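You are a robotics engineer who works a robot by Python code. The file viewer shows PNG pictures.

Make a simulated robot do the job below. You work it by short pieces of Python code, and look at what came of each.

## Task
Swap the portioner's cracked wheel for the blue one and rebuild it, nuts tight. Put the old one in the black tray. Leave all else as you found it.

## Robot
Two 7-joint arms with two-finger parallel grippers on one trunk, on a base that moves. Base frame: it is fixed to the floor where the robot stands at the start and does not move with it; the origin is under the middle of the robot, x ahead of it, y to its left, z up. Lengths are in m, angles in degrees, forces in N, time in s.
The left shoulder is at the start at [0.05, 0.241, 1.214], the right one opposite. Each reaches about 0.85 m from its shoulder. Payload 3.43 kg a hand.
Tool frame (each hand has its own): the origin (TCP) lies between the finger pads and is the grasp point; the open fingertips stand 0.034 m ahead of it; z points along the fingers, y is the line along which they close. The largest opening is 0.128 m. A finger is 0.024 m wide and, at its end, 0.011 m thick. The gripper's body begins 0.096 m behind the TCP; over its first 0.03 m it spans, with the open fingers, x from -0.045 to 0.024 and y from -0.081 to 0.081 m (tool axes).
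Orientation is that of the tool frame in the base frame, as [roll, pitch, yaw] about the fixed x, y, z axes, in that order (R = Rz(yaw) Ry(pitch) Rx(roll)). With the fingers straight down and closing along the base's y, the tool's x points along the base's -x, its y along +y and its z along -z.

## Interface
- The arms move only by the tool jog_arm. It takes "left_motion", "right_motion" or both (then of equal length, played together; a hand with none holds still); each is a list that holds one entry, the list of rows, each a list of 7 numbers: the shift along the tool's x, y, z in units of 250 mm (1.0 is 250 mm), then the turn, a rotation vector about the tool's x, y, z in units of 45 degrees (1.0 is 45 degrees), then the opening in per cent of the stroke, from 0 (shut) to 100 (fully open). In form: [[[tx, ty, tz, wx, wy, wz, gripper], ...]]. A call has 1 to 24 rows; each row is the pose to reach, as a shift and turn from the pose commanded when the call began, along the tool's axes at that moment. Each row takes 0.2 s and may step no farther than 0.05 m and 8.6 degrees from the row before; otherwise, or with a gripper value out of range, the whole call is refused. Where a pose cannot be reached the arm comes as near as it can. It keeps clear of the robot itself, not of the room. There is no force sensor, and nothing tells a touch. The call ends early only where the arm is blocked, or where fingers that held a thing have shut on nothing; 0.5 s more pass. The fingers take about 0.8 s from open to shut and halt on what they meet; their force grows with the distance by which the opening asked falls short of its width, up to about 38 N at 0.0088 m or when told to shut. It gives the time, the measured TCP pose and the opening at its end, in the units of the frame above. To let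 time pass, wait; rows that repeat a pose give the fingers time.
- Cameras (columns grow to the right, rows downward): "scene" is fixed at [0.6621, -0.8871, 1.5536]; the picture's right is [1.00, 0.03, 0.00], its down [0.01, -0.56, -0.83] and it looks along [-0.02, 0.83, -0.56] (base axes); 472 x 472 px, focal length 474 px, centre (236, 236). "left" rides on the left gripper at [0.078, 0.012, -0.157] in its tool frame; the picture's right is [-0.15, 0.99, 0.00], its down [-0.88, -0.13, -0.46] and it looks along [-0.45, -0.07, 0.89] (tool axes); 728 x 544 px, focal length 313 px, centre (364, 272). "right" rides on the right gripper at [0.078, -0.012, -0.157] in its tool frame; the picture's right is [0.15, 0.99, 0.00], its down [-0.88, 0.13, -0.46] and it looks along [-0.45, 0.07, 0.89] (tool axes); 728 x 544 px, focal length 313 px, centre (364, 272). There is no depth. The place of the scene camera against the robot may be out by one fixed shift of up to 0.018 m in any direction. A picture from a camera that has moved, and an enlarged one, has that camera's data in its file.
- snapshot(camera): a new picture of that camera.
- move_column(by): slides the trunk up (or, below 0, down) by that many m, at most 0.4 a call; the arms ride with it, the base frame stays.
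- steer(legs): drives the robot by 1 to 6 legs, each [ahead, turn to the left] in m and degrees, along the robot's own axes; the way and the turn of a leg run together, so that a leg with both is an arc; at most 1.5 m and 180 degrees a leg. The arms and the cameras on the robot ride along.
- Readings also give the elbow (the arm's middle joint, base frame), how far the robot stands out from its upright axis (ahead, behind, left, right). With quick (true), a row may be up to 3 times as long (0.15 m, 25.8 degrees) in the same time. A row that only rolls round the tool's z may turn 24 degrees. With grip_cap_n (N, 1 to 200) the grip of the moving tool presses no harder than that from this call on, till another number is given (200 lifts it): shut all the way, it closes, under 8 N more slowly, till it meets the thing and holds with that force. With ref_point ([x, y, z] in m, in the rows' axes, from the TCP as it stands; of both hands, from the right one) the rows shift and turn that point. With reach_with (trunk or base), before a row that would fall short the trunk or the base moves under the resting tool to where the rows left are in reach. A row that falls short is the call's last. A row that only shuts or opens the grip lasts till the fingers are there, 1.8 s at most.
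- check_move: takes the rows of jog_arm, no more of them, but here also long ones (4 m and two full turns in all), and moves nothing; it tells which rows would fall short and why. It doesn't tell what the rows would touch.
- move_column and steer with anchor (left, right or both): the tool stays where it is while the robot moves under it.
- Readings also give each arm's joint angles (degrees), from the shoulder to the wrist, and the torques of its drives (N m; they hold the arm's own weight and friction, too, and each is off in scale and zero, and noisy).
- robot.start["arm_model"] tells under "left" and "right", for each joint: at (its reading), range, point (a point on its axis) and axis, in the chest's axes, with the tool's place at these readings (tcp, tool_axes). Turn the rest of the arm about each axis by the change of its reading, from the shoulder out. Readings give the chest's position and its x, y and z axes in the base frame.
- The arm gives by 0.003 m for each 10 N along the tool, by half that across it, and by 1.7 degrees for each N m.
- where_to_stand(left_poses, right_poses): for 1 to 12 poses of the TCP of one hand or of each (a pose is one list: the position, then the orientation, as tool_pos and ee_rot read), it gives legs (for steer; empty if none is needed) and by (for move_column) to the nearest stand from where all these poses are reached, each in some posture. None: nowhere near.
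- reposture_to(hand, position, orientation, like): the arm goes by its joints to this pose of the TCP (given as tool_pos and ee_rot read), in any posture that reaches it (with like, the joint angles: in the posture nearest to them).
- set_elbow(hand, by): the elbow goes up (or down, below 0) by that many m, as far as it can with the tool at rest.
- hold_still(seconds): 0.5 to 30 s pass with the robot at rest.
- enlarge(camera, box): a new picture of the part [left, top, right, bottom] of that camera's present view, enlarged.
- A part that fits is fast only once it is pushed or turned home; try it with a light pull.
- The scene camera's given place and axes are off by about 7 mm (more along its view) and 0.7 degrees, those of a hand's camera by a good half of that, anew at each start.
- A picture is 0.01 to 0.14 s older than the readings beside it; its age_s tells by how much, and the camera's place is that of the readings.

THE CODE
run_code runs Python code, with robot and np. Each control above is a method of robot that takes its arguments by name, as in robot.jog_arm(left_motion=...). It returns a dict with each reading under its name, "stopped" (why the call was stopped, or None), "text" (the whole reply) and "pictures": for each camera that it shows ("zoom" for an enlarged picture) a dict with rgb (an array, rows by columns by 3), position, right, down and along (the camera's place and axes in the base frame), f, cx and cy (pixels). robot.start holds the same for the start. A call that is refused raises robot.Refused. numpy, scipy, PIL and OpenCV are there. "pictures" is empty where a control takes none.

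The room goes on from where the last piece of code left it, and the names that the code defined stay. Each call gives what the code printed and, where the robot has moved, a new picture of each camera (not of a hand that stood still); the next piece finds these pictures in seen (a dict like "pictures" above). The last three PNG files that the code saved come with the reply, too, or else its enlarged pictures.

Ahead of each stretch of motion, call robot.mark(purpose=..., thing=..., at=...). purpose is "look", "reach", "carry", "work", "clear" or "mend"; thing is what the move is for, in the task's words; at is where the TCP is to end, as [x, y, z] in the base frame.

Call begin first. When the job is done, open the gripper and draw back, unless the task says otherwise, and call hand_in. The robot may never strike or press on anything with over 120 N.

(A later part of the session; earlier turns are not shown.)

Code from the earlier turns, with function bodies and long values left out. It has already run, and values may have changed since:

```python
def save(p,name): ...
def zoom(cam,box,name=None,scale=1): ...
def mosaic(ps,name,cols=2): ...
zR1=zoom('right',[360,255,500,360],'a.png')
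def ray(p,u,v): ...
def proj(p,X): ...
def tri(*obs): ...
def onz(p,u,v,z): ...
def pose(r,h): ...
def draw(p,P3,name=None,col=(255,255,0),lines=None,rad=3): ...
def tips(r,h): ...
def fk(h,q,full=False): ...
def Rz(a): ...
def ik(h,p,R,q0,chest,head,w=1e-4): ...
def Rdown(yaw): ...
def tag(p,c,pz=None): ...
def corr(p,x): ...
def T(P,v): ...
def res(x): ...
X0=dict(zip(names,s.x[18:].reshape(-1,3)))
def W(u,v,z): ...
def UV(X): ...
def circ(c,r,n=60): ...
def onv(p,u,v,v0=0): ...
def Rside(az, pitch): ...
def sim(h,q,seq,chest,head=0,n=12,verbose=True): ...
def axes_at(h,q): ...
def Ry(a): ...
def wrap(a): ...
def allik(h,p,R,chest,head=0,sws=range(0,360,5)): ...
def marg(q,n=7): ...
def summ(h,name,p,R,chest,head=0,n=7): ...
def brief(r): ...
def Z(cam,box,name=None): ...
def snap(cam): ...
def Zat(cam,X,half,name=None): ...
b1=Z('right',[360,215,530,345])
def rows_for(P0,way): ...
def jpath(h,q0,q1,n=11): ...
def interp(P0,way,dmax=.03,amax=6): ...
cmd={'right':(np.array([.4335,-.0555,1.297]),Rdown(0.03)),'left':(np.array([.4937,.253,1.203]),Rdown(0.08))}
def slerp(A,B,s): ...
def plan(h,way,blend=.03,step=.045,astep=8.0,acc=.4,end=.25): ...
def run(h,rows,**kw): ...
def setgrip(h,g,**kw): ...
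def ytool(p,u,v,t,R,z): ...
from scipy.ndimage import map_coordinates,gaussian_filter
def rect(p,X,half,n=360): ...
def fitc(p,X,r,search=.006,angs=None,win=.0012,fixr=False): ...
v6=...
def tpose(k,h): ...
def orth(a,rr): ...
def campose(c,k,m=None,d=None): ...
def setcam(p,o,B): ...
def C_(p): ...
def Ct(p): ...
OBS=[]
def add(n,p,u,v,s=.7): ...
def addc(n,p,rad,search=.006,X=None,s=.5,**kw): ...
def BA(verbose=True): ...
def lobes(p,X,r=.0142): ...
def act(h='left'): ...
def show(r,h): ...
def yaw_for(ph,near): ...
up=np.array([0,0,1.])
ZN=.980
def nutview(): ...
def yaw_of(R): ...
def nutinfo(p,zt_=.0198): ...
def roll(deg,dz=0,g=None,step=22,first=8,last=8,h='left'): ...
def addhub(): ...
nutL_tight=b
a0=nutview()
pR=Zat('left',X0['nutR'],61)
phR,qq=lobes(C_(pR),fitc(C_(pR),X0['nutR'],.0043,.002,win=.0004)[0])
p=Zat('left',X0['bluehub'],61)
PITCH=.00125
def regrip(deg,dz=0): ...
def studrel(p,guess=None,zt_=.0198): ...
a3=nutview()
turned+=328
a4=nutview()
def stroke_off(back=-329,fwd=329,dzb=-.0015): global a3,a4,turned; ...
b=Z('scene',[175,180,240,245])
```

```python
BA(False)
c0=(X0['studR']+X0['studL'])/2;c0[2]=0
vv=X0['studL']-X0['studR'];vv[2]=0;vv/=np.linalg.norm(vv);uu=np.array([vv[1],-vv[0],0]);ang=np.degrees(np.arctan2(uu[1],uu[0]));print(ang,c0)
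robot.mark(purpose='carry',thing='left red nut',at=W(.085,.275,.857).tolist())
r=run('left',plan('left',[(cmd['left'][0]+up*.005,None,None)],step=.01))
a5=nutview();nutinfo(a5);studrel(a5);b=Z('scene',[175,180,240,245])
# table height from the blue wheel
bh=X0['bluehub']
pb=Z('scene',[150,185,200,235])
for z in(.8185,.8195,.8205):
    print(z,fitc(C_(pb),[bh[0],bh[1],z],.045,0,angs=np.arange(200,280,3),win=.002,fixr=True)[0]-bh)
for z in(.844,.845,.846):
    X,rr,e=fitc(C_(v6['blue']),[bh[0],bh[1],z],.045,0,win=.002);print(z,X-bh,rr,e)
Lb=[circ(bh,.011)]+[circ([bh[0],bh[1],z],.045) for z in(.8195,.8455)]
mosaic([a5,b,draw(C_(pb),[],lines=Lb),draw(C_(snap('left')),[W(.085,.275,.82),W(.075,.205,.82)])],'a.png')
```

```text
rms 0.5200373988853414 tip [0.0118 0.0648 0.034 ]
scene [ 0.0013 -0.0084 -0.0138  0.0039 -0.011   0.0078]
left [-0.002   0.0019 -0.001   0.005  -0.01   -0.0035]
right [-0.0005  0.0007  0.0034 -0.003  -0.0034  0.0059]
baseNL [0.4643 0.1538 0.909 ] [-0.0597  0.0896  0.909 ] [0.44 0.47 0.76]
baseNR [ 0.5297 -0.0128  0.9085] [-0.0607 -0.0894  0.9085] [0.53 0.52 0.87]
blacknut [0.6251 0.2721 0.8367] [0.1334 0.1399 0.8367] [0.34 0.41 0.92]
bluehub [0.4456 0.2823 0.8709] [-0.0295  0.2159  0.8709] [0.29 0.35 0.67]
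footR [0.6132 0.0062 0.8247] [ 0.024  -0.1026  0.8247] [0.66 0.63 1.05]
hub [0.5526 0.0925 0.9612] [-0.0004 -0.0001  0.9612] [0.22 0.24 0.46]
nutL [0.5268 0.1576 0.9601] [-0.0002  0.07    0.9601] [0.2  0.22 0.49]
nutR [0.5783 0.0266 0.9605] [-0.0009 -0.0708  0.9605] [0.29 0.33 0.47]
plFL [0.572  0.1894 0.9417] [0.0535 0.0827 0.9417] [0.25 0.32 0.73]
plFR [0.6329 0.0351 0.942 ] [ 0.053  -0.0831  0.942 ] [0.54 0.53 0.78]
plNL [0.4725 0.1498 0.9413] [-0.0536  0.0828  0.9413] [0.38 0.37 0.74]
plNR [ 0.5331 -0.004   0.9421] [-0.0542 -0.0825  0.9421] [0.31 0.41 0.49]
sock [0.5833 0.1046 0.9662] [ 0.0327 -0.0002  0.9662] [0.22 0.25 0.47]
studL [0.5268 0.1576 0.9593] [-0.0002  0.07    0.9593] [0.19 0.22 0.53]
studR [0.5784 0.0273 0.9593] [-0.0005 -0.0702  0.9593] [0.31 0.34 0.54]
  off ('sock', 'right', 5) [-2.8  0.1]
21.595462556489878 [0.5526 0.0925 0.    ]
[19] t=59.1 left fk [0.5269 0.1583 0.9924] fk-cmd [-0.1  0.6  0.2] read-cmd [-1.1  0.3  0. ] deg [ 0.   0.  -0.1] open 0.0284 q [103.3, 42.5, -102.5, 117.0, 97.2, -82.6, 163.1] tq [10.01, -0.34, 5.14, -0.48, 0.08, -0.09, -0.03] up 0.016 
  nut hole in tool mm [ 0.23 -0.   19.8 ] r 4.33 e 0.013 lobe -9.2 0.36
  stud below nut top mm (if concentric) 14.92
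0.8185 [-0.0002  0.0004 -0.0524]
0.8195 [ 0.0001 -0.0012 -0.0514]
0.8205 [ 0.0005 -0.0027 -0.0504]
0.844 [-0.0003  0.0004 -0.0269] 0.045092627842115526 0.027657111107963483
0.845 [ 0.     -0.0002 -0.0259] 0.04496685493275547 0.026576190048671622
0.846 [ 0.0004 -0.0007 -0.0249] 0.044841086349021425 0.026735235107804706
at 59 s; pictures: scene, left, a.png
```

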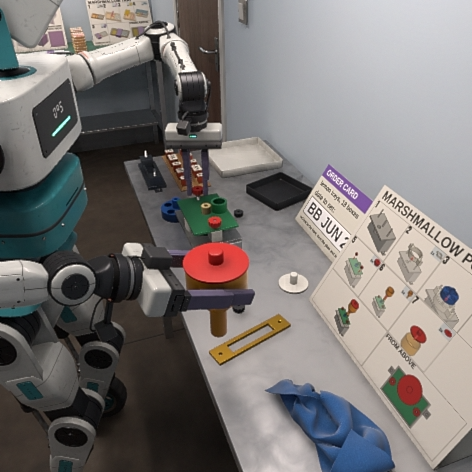

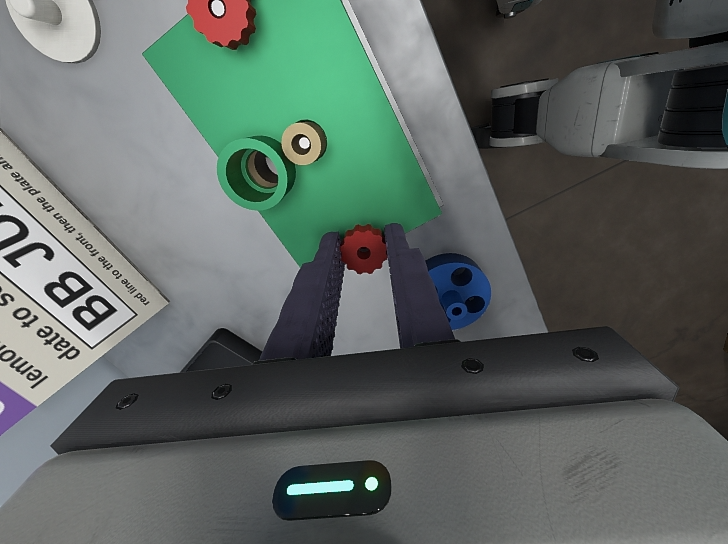

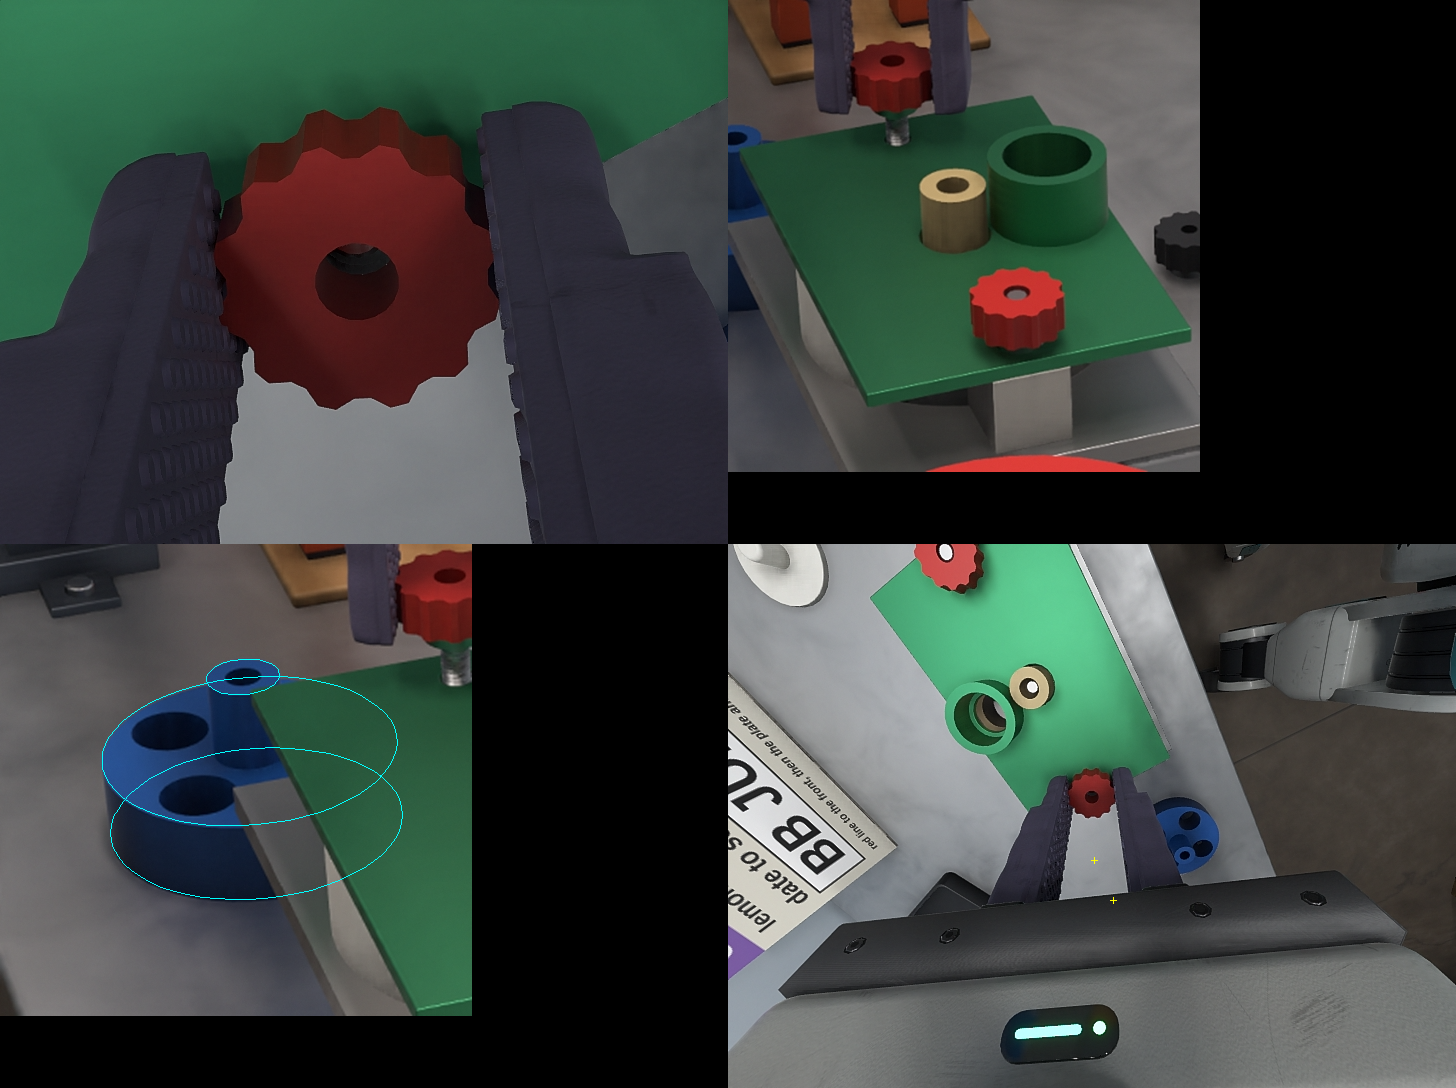

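```python
zt=.8188
NL=np.r_[X0['studL'][:2],0];NR=np.r_[X0['studR'][:2],0]
PUT_L=W(.085,.255,0);PUT_R=W(.068,.185,0)
yc=yaw_of(cmd['left'][1]);print(yc)
way=[(NL+up*1.018,Rdown(yc-8),None),(W(.055,.19,.985),Rdown(yc-85),None),(PUT_L+up*.91,Rdown(yc-130),None),(PUT_L+up*.8565,Rdown(yc-150),None)]
rows=plan('left',way,blend=[.012,.06,.03],end=.12,astep=8.4)
ck=robot.check_move(left_motion=[rows_for(cmd['left'],rows[:24])])['text'];print(len(rows),ck);assert ck.startswith('every')
robot.mark(purpose='carry',thing='left red nut',at=(PUT_L+up*.8565).tolist())
r=run('left',rows)
a5=nutview();nutinfo(a5);b=Zat('scene',PUT_L+up*.83,30)
mosaic([a5,draw(C_(b),[],lines=[circ(PUT_L+up*zt,.008)])],'a.png')
```

```text
90.33434641557695
21 every row is in reach
[20] t=63.8 left fk [0.5382 0.3608 0.8568] fk-cmd [ 0.4 -0.   0.3] read-cmd [-1.2 -0.7  0.2] deg [ 0.1 -0.   0.2] open 0.0284 q [88.0, 69.2, -110.3, 107.7, 82.1, -69.2, -19.4] tq [7.97, 0.82, 4.96, 0.77, -0.07, 0.04, 0.03] up 0.016 
  nut hole in tool mm [ 0.22  0.   19.8 ] r 4.33 e 0.014 lobe -9.2 0.41
at 64 s; pictures: scene, left, a.png
```

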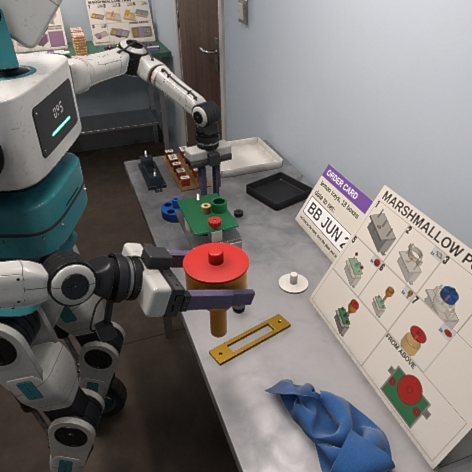

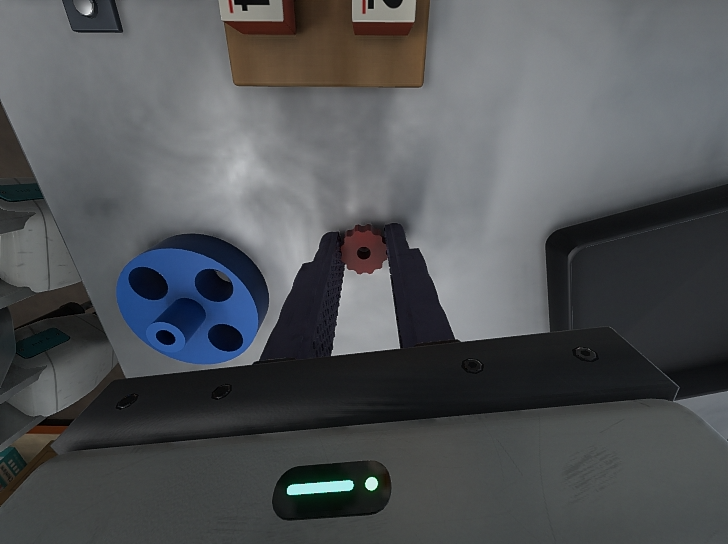

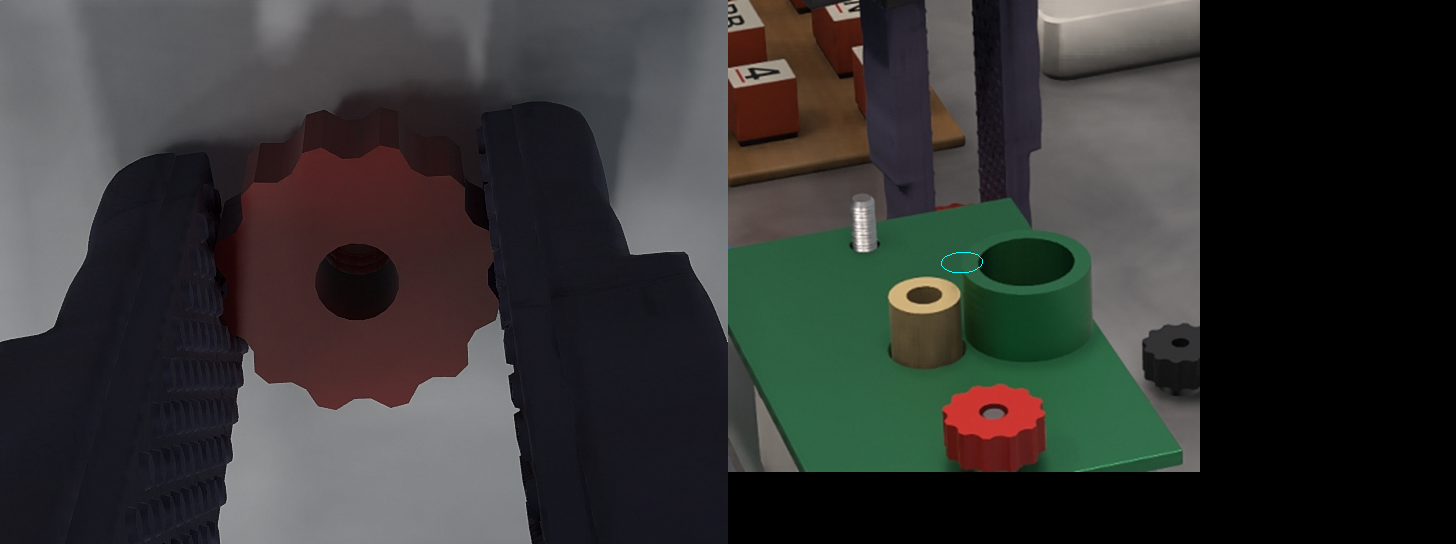

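```python
OBS[:]=[o for o in OBS if o[:3]!=('nutR','left',10)];X0['nutR']=NR+up*.9603
p=Zat('left',X0['bluehub'],61);addc('bluehub',p,.0055,.003)
pblue=Zat('left',X0['bluehub']-up*.026,110)
for q_ in(pR,zR1,b1):
    Xs=fitc(C_(q_),X0['studR'],.003,.002,win=.0006)[0];print(lobes(C_(q_),Xs+up*.001))
Xs=fitc(C_(pR),X0['studR'],.003,.002,win=.0006)[0];phR=lobes(C_(pR),Xs+up*.001)[0]
robot.mark(purpose='clear',thing='left red nut',at=(PUT_L+up*.91).tolist())
setgrip('left',36.);a6=nutview();Xh=nutinfo(a6);NUTL_T=T(act(),Xh);print('nut on table',NUTL_T)
assert np.abs(Xh[:2]).max()<.002
yc=yaw_of(cmd['left'][1]);y2=yaw_for(phR,-228);print(yc,y2)
way=[(PUT_L+up*.92,Rdown(yc-15),None),(W(.05,.15,1.03),Rdown(yc+(y2-yc)*.45),None),(NR+up*1.03,Rdown(y2+10),38),(NR+up*ZN,Rdown(y2),38)]
rows=plan('left',way,blend=[.03,.06,.022],end=.15,astep=8.5,acc=.5)
ck=robot.check_move(left_motion=[rows_for(cmd['left'],rows[-24:])])['text'];print(len(rows),ck);assert ck.startswith('every')
robot.mark(purpose='reach',thing='right red nut',at=(NR+up*ZN).tolist())
r=run('left',rows)
def side():
    p=Z('right',[608,150,728,240]);return p
def flip(p):return dict(rgb=p['rgb'][::-1,::-1])
a=nutview();nutinfo(a);studrel(a);sideR_tight=side();mosaic([a6,a,flip(sideR_tight),Z('scene',[175,180,240,245])],'a.png')
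```

```text
bluehub left 20 [-0.0292  0.215   0.8709] 0.00553 0.014 [374.3 278.9]
(np.float64(-4.470433911204385), np.float64(0.47005135886255456))
(np.float64(-4.548313646080453), np.float64(0.39491515501132335))
(np.float64(-4.829963917517456), np.float64(0.3628097061767329))
[21] t=64.5 left fk [0.5382 0.3608 0.8568] fk-cmd [ 0.4 -0.   0.3] read-cmd [-1.2 -0.7  0.1] deg [ 0.1 -0.  -0.3] open 0.0463 q [88.0, 69.2, -110.3, 107.7, 82.1, -69.2, -19.9] tq [7.9, 0.19, 5.04, 0.66, 0.01, -0.08, 0.01] up 0.016 
  nut hole in tool mm [ 0.18  0.06 19.8 ] r 4.33 e 0.013 lobe -9.1 0.46
nut on table [0.5382 0.3611 0.837 ]
-59.665653584423055 -229.4704339112044
22 every row is in reach
[22] t=69.3 left fk [0.5793 0.0276 0.9786] fk-cmd [ 0.9  0.3 -1.4] read-cmd [ 1.5 -0.  -1.9] deg [-0.1 -0.   0.1] open 0.0494 q [94.4, 16.9, -95.2, 93.0, 94.0, -85.8, -153.7] tq [11.43, 0.51, 5.36, 0.13, -0.07, 0.11, -0.05] up 0.016 
  nut hole in tool mm [-0.88  0.38 19.8 ] r 4.33 e 0.018 lobe -14.8 0.39
  stud below nut top mm (if concentric) 1.01
at 69 s; pictures: scene, left, a.png
```

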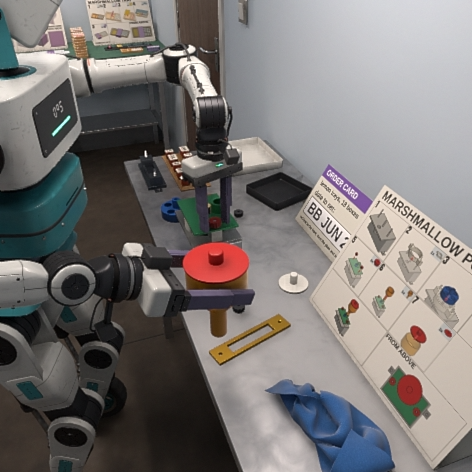

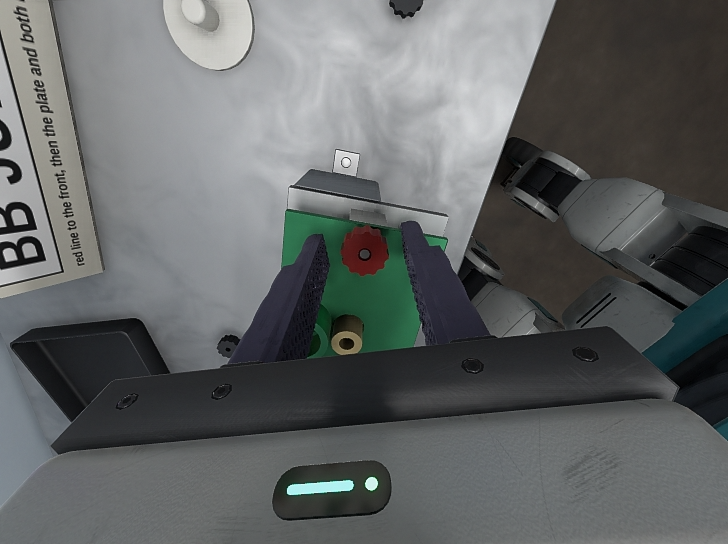

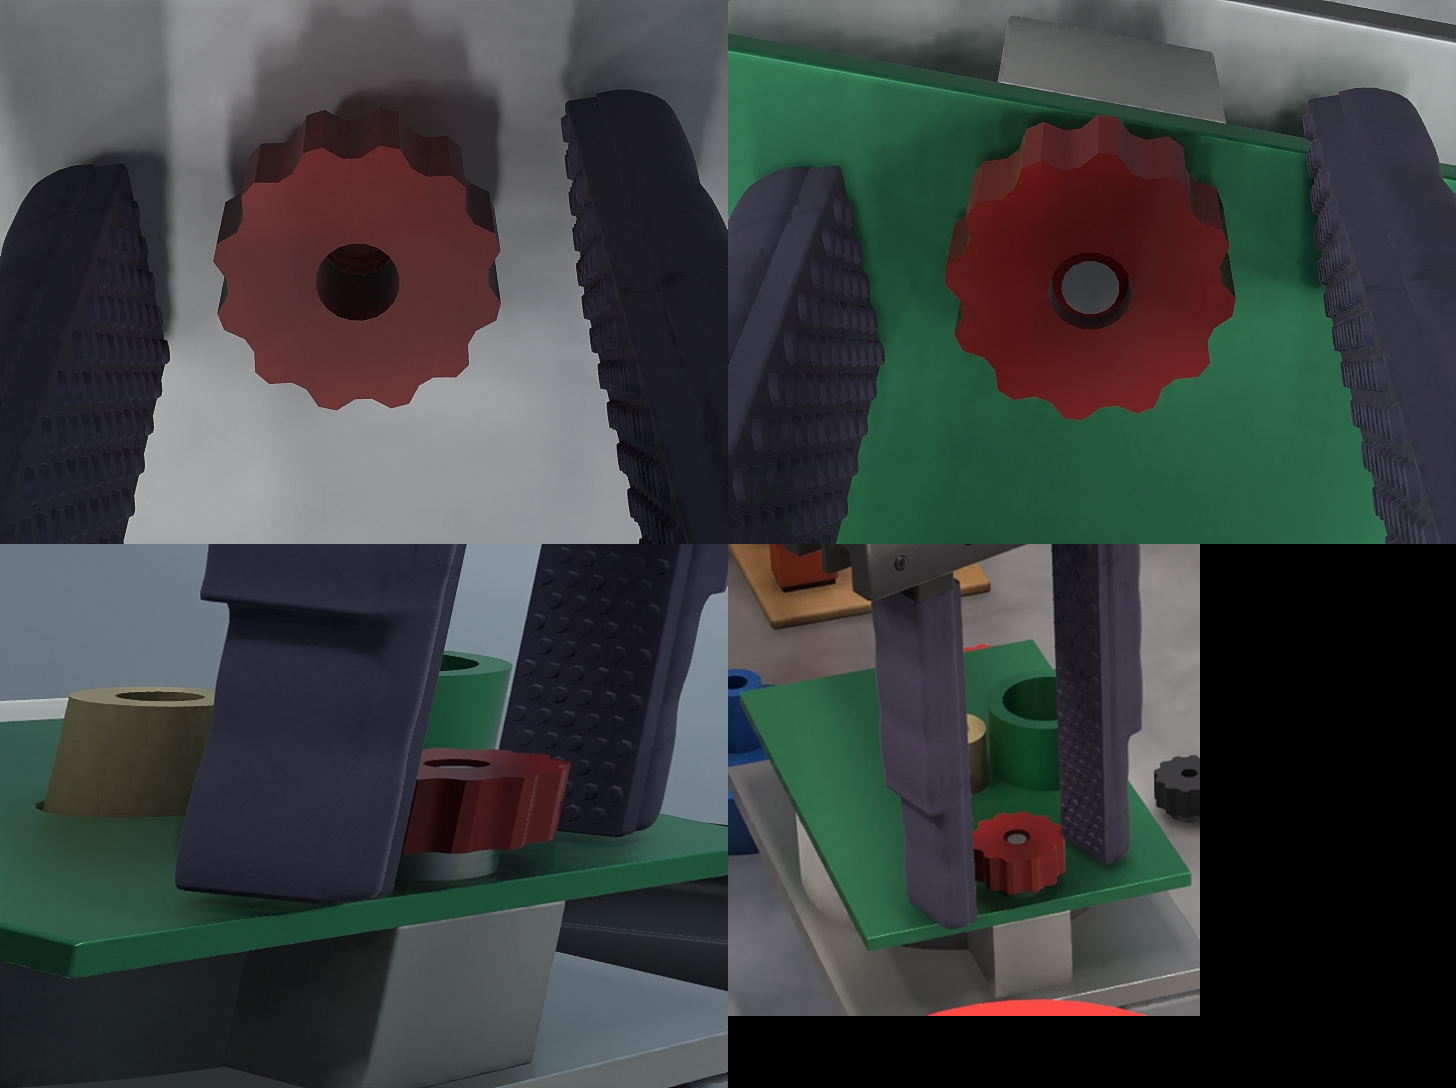

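```python
addc('studR',a,.003,.002,win=.0005);addc('hub',Zat('left',X0['hub'],61),.0055,.003)
setgrip('left',0);a0=nutview();nutinfo(a0);d0=studrel(a0)
robot.mark(purpose='work',thing='right red nut',at=(NR+up*(ZN+.006)).tolist())
run('left',roll(316,PITCH*316/360,first=5));turned=316
a1=nutview();nutinfo(a1);d1=studrel(a1);assert d1-d0>.0008
for i in range(2):
    run('left',regrip(-329));d0=studrel(nutview())
    run('left',roll(329,PITCH*329/360));turned+=329;a1=nutview();nutinfo(a1);d1=studrel(a1);assert d1-d0>.0008
free=stroke_off(dzb=0)
if not free:free=stroke_off()
print(free);mosaic([a3,a4,flip(side()),Z('scene',[175,180,240,245])],'a.png')
```

```text
studR left 22 [ 0.0004 -0.07    0.9593] 0.003 0.012 [362.4 287.8]
hub left 22 [ 0.0004 -0.0001  0.9612] 0.0055 0.014 [362.4 268.3]
[23] t=70.4 left fk [0.579  0.0272 0.9779] fk-cmd [ 0.6 -0.1 -2.1] read-cmd [ 1.2 -0.2 -2.2] deg [-0.2  0.   0.1] open 0.0274 q [94.3, 16.9, -95.2, 93.0, 94.0, -85.7, -153.7] tq [11.97, 0.7, 5.54, -0.6, -0.2, -0.29, -0.09] up 0.016 
  nut hole in tool mm [-1.34 -0.42 19.8 ] r 3.88 e 0.101 lobe 14.6 0.3
  stud below nut top mm (if concentric) 2.01
[24] t=74.2 left fk [0.5787 0.0276 0.9797] fk-cmd [ 0.2  0.2 -1.4] read-cmd [ 1.1 -0.  -1.1] deg [-0.1  0.1  0. ] open 0.0269 q [106.0, 14.5, -109.4, 93.0, 105.4, -74.4, 160.2] tq [12.72, 1.43, 5.14, -1.38, -0.06, -0.9, 0.04] up 0.016 
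  nut hole in tool mm [-1.1  -0.07 19.8 ] r 4.17 e 0.099 lobe -14.1 0.3
  stud below nut top mm (if concentric) 2.7
Traceback (most recent call last):
  File "code34", line 6, in <module>
    a1=nutview();nutinfo(a1);d1=studrel(a1);assert d1-d0>.0008
                                                   ^^^^^^^^^^^
AssertionError
at 74 s; pictures: scene, left, 194_zoom.png, 196_zoom.png, 198_zoom.png
```

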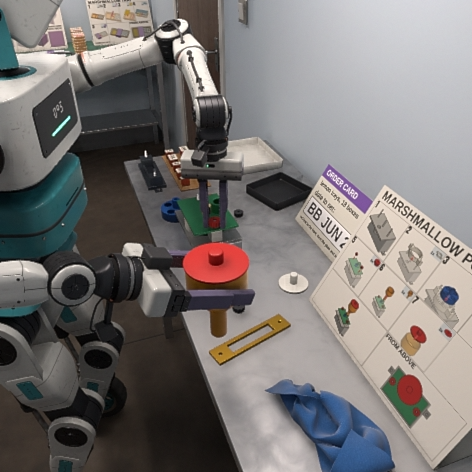

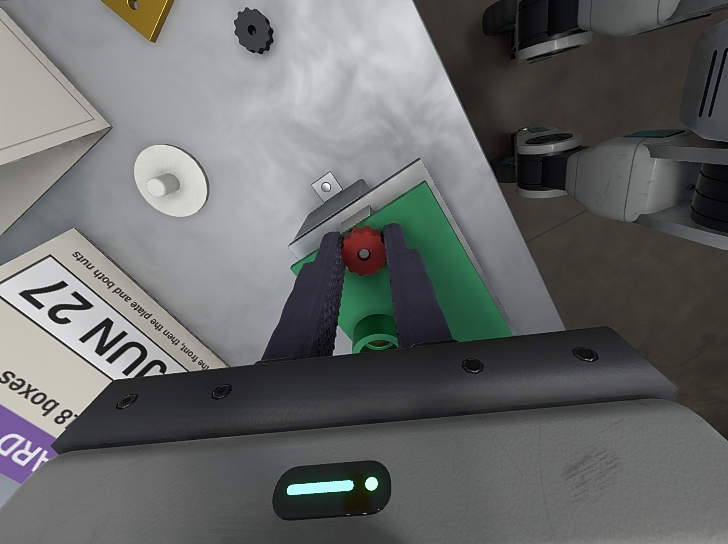

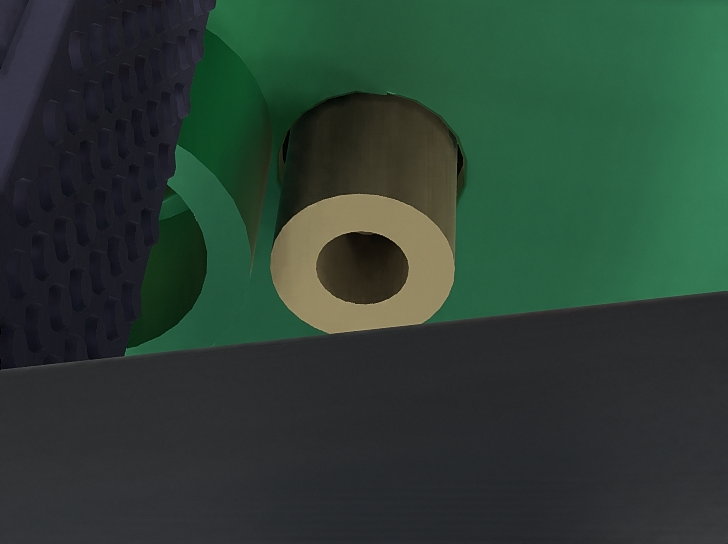

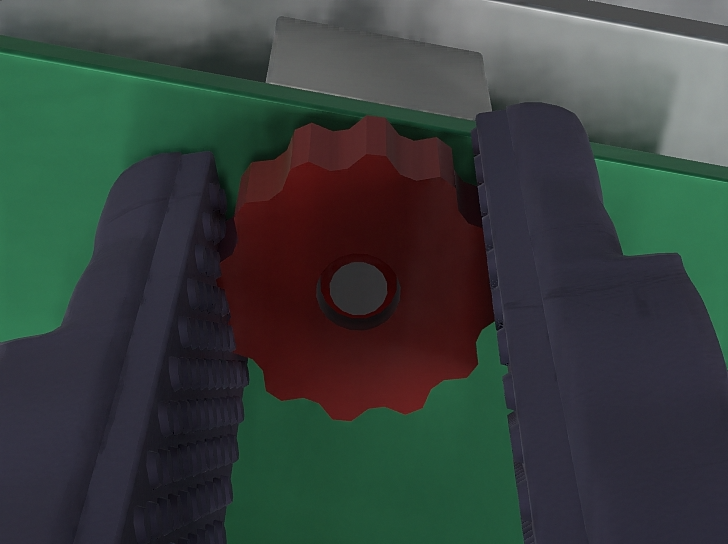

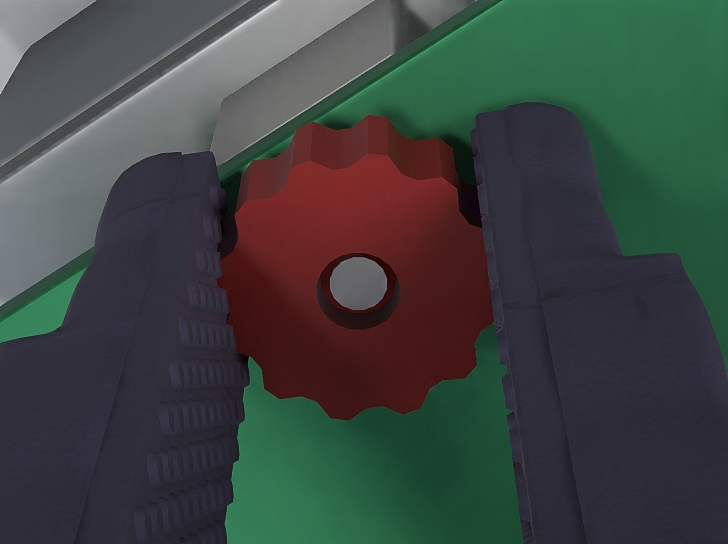

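```python
def nuthole(P,X):
    best=None
    for dx in np.arange(-.0018,.0019,.0006):
        for dy in (-.0006,0,.0006):
            Xh,rh,e=fitc(P,np.array(X)+[dx,dy,0],.0043,0,win=.0005);Xh,rh,e=fitc(P,Xh,.0043,0,win=.0004)
            sc=e+abs(rh-.00431)*500
            if best is None or sc<best[0]:best=(sc,Xh,rh,e)
    return best[1:]
def nutinfo(p,zt_=.0198):
    P=Ct(p)
    if 'hole' not in p:p['hole']=nuthole(P,[0,0,zt_])
    Xh,rh,e=p['hole'];ph,q=lobes(P,Xh);p['ph']=ph
    print('  nut hole in tool mm',(Xh*1e3).round(2),'r',round(rh*1e3,2),'e',round(e,3),'lobe',round(ph,1),round(q,2));return Xh
def studrel(p,guess=None,zt_=.0198):
    P=Ct(p)
    if 'hole' not in p:p['hole']=nuthole(P,[0,0,zt_])
    Xh=p['hole'][0];im=gaussian_filter(np.asarray(p['rgb']).astype(float)[...,2],1)
    xs=np.linspace(-.004,.004,161);uv=proj(P,Xh+xs[:,None]*[1,0.147,0]);s=map_coordinates(im,[uv[:,1]-.5,uv[:,0]-.5],order=1)
    xe=xs[np.argmax(np.gradient(s))];o=P['position'];dep=(zt_-o[2])*((o[0]-Xh[0]+.003)/(o[0]-Xh[0]-xe)-1)
    print('  stud below nut top mm (if concentric)',round(dep*1e3,2));return dep
for p in(a0,a1):nutinfo(p);studrel(p)
for i in range(2):
    run('left',regrip(-328));p0=nutview()
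    run('left',roll(329,PITCH*329/360));turned+=329;a1=nutview();nutinfo(a1);d0=studrel(p0);d1=studrel(a1);assert d1-d0>.0008
free=stroke_off(dzb=0)
if not free:free=stroke_off()
print(free);mosaic([a3,a4,flip(side()),Z('scene',[175,180,240,245])],'a.png')
```

```text
nut hole in tool mm [-0.92 -0.04 19.8 ] r 4.36 e 0.017 lobe -14.9 0.33
  stud below nut top mm (if concentric) 1.01
  nut hole in tool mm [-0.84 -0.03 19.8 ] r 4.35 e 0.011 lobe -14.0 0.31
  stud below nut top mm (if concentric) 2.14
[25] t=79.4 left fk [0.5793 0.0269 0.9811] fk-cmd [ 0.9 -0.4 -0. ] read-cmd [ 0.3 -0.8 -0.5] deg [ 0.2 -0.1 -0.1] open 0.0287 q [94.6, 16.6, -95.0, 92.8, 94.1, -86.3, -165.8] tq [11.98, 0.76, 5.51, -0.3, -0.17, -0.01, 0.01] up 0.016 
[26] t=83.2 left fk [0.5786 0.0273 0.9822] fk-cmd [ 0.2 -0.  -0. ] read-cmd [ 0.9  0.1 -1.1] deg [ 0.2 -0.1  0. ] open 0.0287 q [106.0, 14.4, -108.9, 93.0, 105.1, -75.1, 161.5] tq [10.98, 0.55, 4.23, -0.87, 0.11, 0.07, 0.04] up 0.016 
  nut hole in tool mm [-0.49  0.04 19.8 ] r 4.29 e 0.021 lobe -12.3 0.37
  stud below nut top mm (if concentric) 2.26
  stud below nut top mm (if concentric) 3.42
[27] t=88.1 left fk [0.5786 0.0271 0.9827] fk-cmd [ 0.2 -0.2  0.4] read-cmd [ 0.2 -0.9 -0.6] deg [ 0.  -0.1 -0.1] open 0.0285 q [95.0, 16.8, -95.2, 93.1, 94.5, -86.0, -164.7] tq [11.25, -0.05, 5.37, 0.4, 0.5, -0.18, -0.02] up 0.016 
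[28] t=91.9 left fk [0.5789 0.028  0.9826] fk-cmd [ 0.5  0.7 -0.8] read-cmd [ 1.5 -0.6 -0.8] deg [ 0.1 -0.   0. ] open 0.0285 q [106.5, 14.4, -109.5, 93.0, 105.7, -74.6, 162.2] tq [11.47, 1.39, 5.27, -0.86, 0.0, 0.21, 0.04] up 0.016 
  nut hole in tool mm [-0.38  0.01 19.8 ] r 4.32 e 0.022 lobe -10.9 0.36
  stud below nut top mm (if concentric) 3.42
  stud below nut top mm (if concentric) 4.48
[29] t=97.3 left fk [0.578  0.0281 0.9818] fk-cmd [-0.4  0.7 -1.6] read-cmd [ 0.5  1.6 -1. ] deg [ 0.1 -0.3 -0.1] open 0.0267 q [94.4, 17.0, -94.6, 93.5, 93.7, -86.5, -164.4] tq [12.04, 0.56, 5.98, 0.62, 0.53, 0.02, 0.04] up 0.016 
  nut hole in tool mm [-0.14 -0.08 19.8 ] r 4.35 e 0.013 lobe -10.1 0.31
  stud below nut top mm (if concentric) 4.49
[30] t=101.1 left fk [0.5785 0.0284 0.9834] fk-cmd [ 0.   1.1 -2.7] read-cmd [ 1.4 -0.6 -2.8] deg [ 0.1 -0.1  0. ] open 0.0267 q [106.5, 14.6, -109.3, 93.3, 105.5, -74.7, 162.4] tq [13.44, 0.98, 6.83, -1.75, 0.11, -0.01, -0.01] up 0.016 
  nut hole in tool mm [-0.14 -0.07 19.8 ] r 4.33 e 0.017 lobe -10.1 0.31
  stud below nut top mm (if concentric) 5.8
turned 1303 rise 1.3071386229716633 pitch rise 1.1423611111111112
[31] t=106.4 left fk [0.5785 0.0275 0.9839] fk-cmd [ 0.   0.2 -0.7] read-cmd [-0.2  0.4  0.6] deg [ 0.2 -0.1 -0.3] open 0.0284 q [94.2, 16.8, -94.0, 93.1, 93.7, -87.2, -164.8] tq [11.85, 0.58, 5.55, -0.17, -0.03, 0.04, 0.01] up 0.016 
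  nut hole in tool mm [ 0.03  0.03 19.8 ] r 4.32 e 0.016 lobe -9.8 0.36
  stud below nut top mm (if concentric) 5.69
[32] t=110.2 left fk [0.5786 0.0273 0.9866] fk-cmd [ 0.2 -0.  -0.6] read-cmd [-0. -1. -1.] deg [0.1 0.  0.2] open 0.0284 q [106.3, 14.6, -108.5, 93.0, 105.5, -75.5, 162.5] tq [11.86, 0.53, 5.06, -0.8, 0.1, 0.02, 0.0] up 0.016 
  nut hole in tool mm [ 0.04  0.02 19.8 ] r 4.32 e 0.017 lobe -9.7 0.35
  stud below nut top mm (if concentric) 7.51
turned 1632 rise 1.8154143656752224 pitch rise 1.1423611111111112
True
at 110 s; pictures: scene, left, a.png
```

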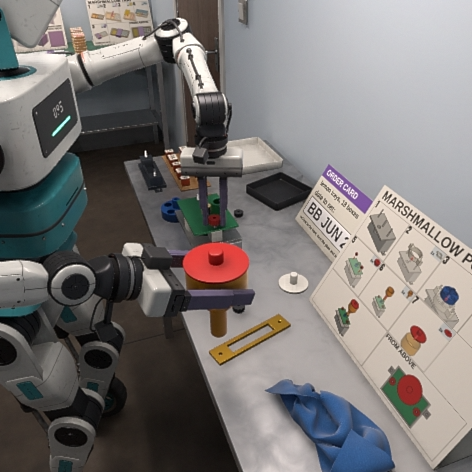

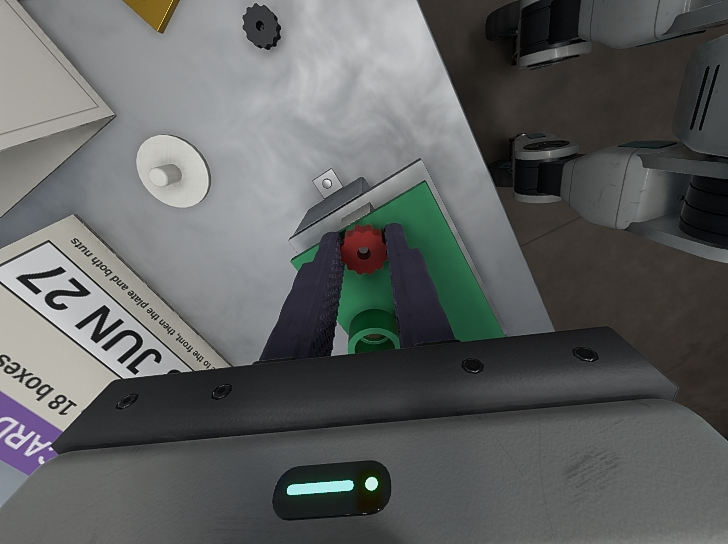

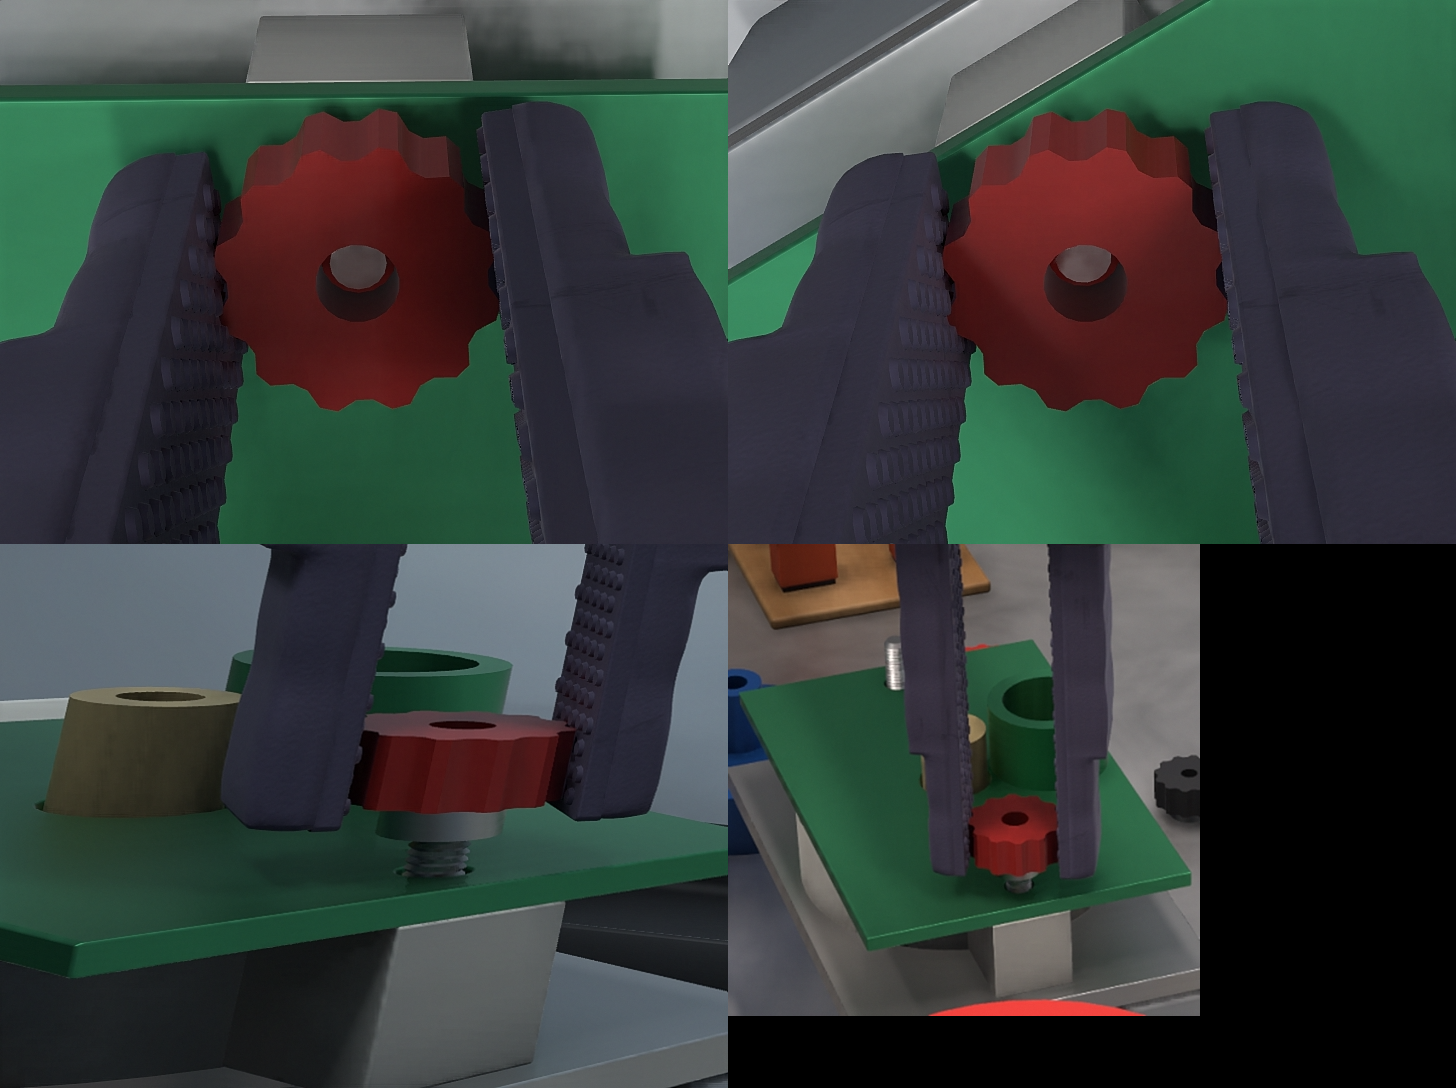

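```python
yc=yaw_of(cmd['left'][1]);print(yc)
way=[(NR+up*1.028,Rdown(yc-3),None),(W(.05,.135,1.01),Rdown(60),None),(PUT_R+up*.93,Rdown(45),None),(PUT_R+up*.8565,Rdown(40),None)]
rows=[(cmd['left'][0]+up*.004,cmd['left'][1],0.)]+plan('left',way,blend=[.015,.04,.03],end=.12,acc=.3)
ck=robot.check_move(left_motion=[rows_for(cmd['left'],rows[:24])])['text'];print(len(rows),ck);assert ck.startswith('every')
robot.mark(purpose='carry',thing='right red nut',at=(PUT_R+up*.8565).tolist())
r=run('left',rows)
a5=nutview();Xh=nutinfo(a5);mosaic([a5,flip(side())],'a.png')
```

```text
88.52956608879553
14 every row is in reach
[33] t=113.2 left fk [0.5479 0.2895 0.8578] fk-cmd [ 0.1 -0.   1.3] read-cmd [-0.5  0.4 -0.4] deg [0.  0.1 0. ] open 0.0284 q [95.9, 57.0, -120.3, 109.2, 84.5, -65.1, 92.5] tq [8.16, -0.61, 4.11, 0.63, -0.08, 0.49, -0.02] up 0.016 
  nut hole in tool mm [ 0.03  0.03 19.8 ] r 4.32 e 0.01 lobe -9.7 0.37
at 113 s; pictures: scene, left, a.png
```

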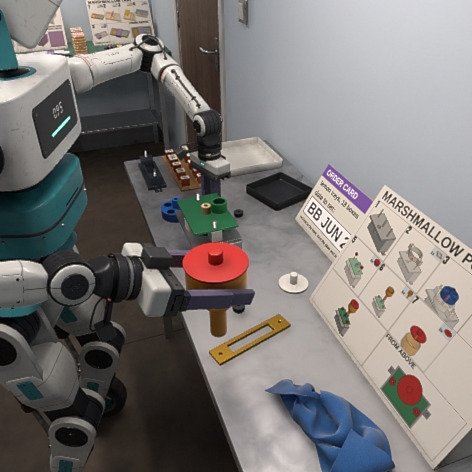

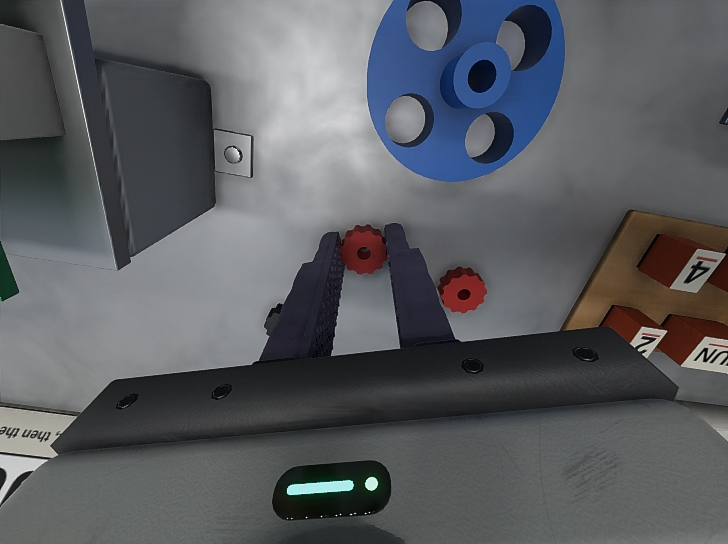

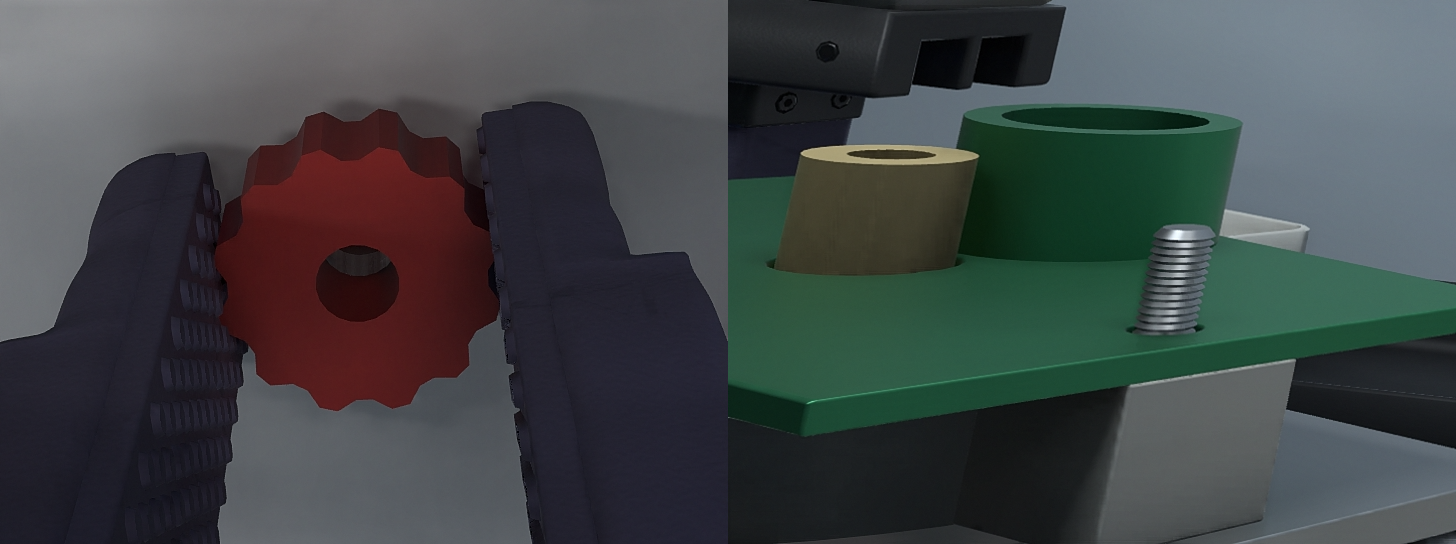

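```python
side_plate=side();sc_plate=Z('scene',[175,180,240,245])
p=Zat('left',X0['bluehub'],61);addc('bluehub',p,.0055,.003)
pblue=Z('left',[330,0,600,202])
robot.mark(purpose='clear',thing='right red nut',at=(PUT_R+up*.91).tolist())
setgrip('left',36.);a6=nutview();Xh=nutinfo(a6);NUTR_T=T(act(),Xh);print('nut on table',NUTR_T)
assert np.abs(Xh[:2]).max()<.002
SK=W(.033,0,0)
way=[(W(.066,.175,.93),Rdown(35),40),(W(.06,.15,1.035),Rdown(30),46),(SK+up*1.035,Rdown(ang),46),(SK+up*.980,Rdown(ang),46)]
way=[(PUT_R+up*.89,None,None)]+way[1:]
rows=plan('left',way,blend=[.02,.06,.025],end=.12)
ck=robot.check_move(left_motion=[rows_for(cmd['left'],rows[:24])])['text'];print(len(rows),ck);assert ck.startswith('every')
robot.mark(purpose='reach',thing='green plate',at=(SK+up*.98).tolist())
r=run('left',rows)
def plateviews():
    return dict(c=Z('left',[304,150,426,241]),s=Z('left',[304,206,426,297]),r=Z('left',[185,165,307,256]),l=Z('left',[405,135,527,226]))
pv0=plateviews();mosaic(list(pv0.values()),'a.png')
print(fitc(Ct(pv0['s']),[0,0,.98-.9662],.015,.003))
addc('sock',pv0['s'],.015,.003);addc('hub',pv0['c'],.0055,.003);addc('studL',pv0['l'],.003,.002,win=.0005);addc('studR',pv0['r'],.003,.002,win=.0005)
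```

```text
bluehub left 33 [-0.0288  0.2155  0.8709] 0.00559 0.01 [352.  284.4]
[34] t=114.0 left fk [0.5477 0.2887 0.8561] fk-cmd [-0.1 -0.8 -0.4] read-cmd [-0.8 -0.9 -1.5] deg [ 0.1  0.  -0.1] open 0.0466 q [95.7, 56.8, -120.4, 109.2, 84.2, -64.9, 92.7] tq [9.37, 0.13, 4.82, 0.55, 0.04, -0.05, 0.0] up 0.016 
  nut hole in tool mm [-1.6   0.44 19.8 ] r 4.38 e 0.014 lobe -9.6 0.37
nut on table [0.5486 0.2901 0.8363]
11 every row is in reach
[35] t=116.6 left fk [0.5831 0.1051 0.9779] fk-cmd [-0.2  0.5 -2.1] read-cmd [-0.   0.1 -1.6] deg [ 0.1  0.2 -0.1] open 0.0582 q [104.9, 27.9, -108.7, 100.1, 101.4, -76.7, 90.1] tq [11.18, 0.67, 5.25, -0.43, -0.03, 0.04, 0.01] up 0.016 
(array([-0.001 , -0.0004,  0.0138]), np.float64(0.015047447411883151), np.float64(0.017202843283057115))
sock left 35 [0.033  0.0004 0.9662] 0.01485 0.02 [354.5 317.2]
hub left 35 [0.0001 0.0004 0.9612] 0.00549 0.031 [302.6 315.5]
studL left 35 [0.0001 0.0703 0.9593] 0.00298 0.013 [445.  288.7]
studR left 35 [ 0.0001 -0.0694  0.9593] 0.00298 0.015 [311.8 324.5]
at 117 s; pictures: scene, left, a.png
```

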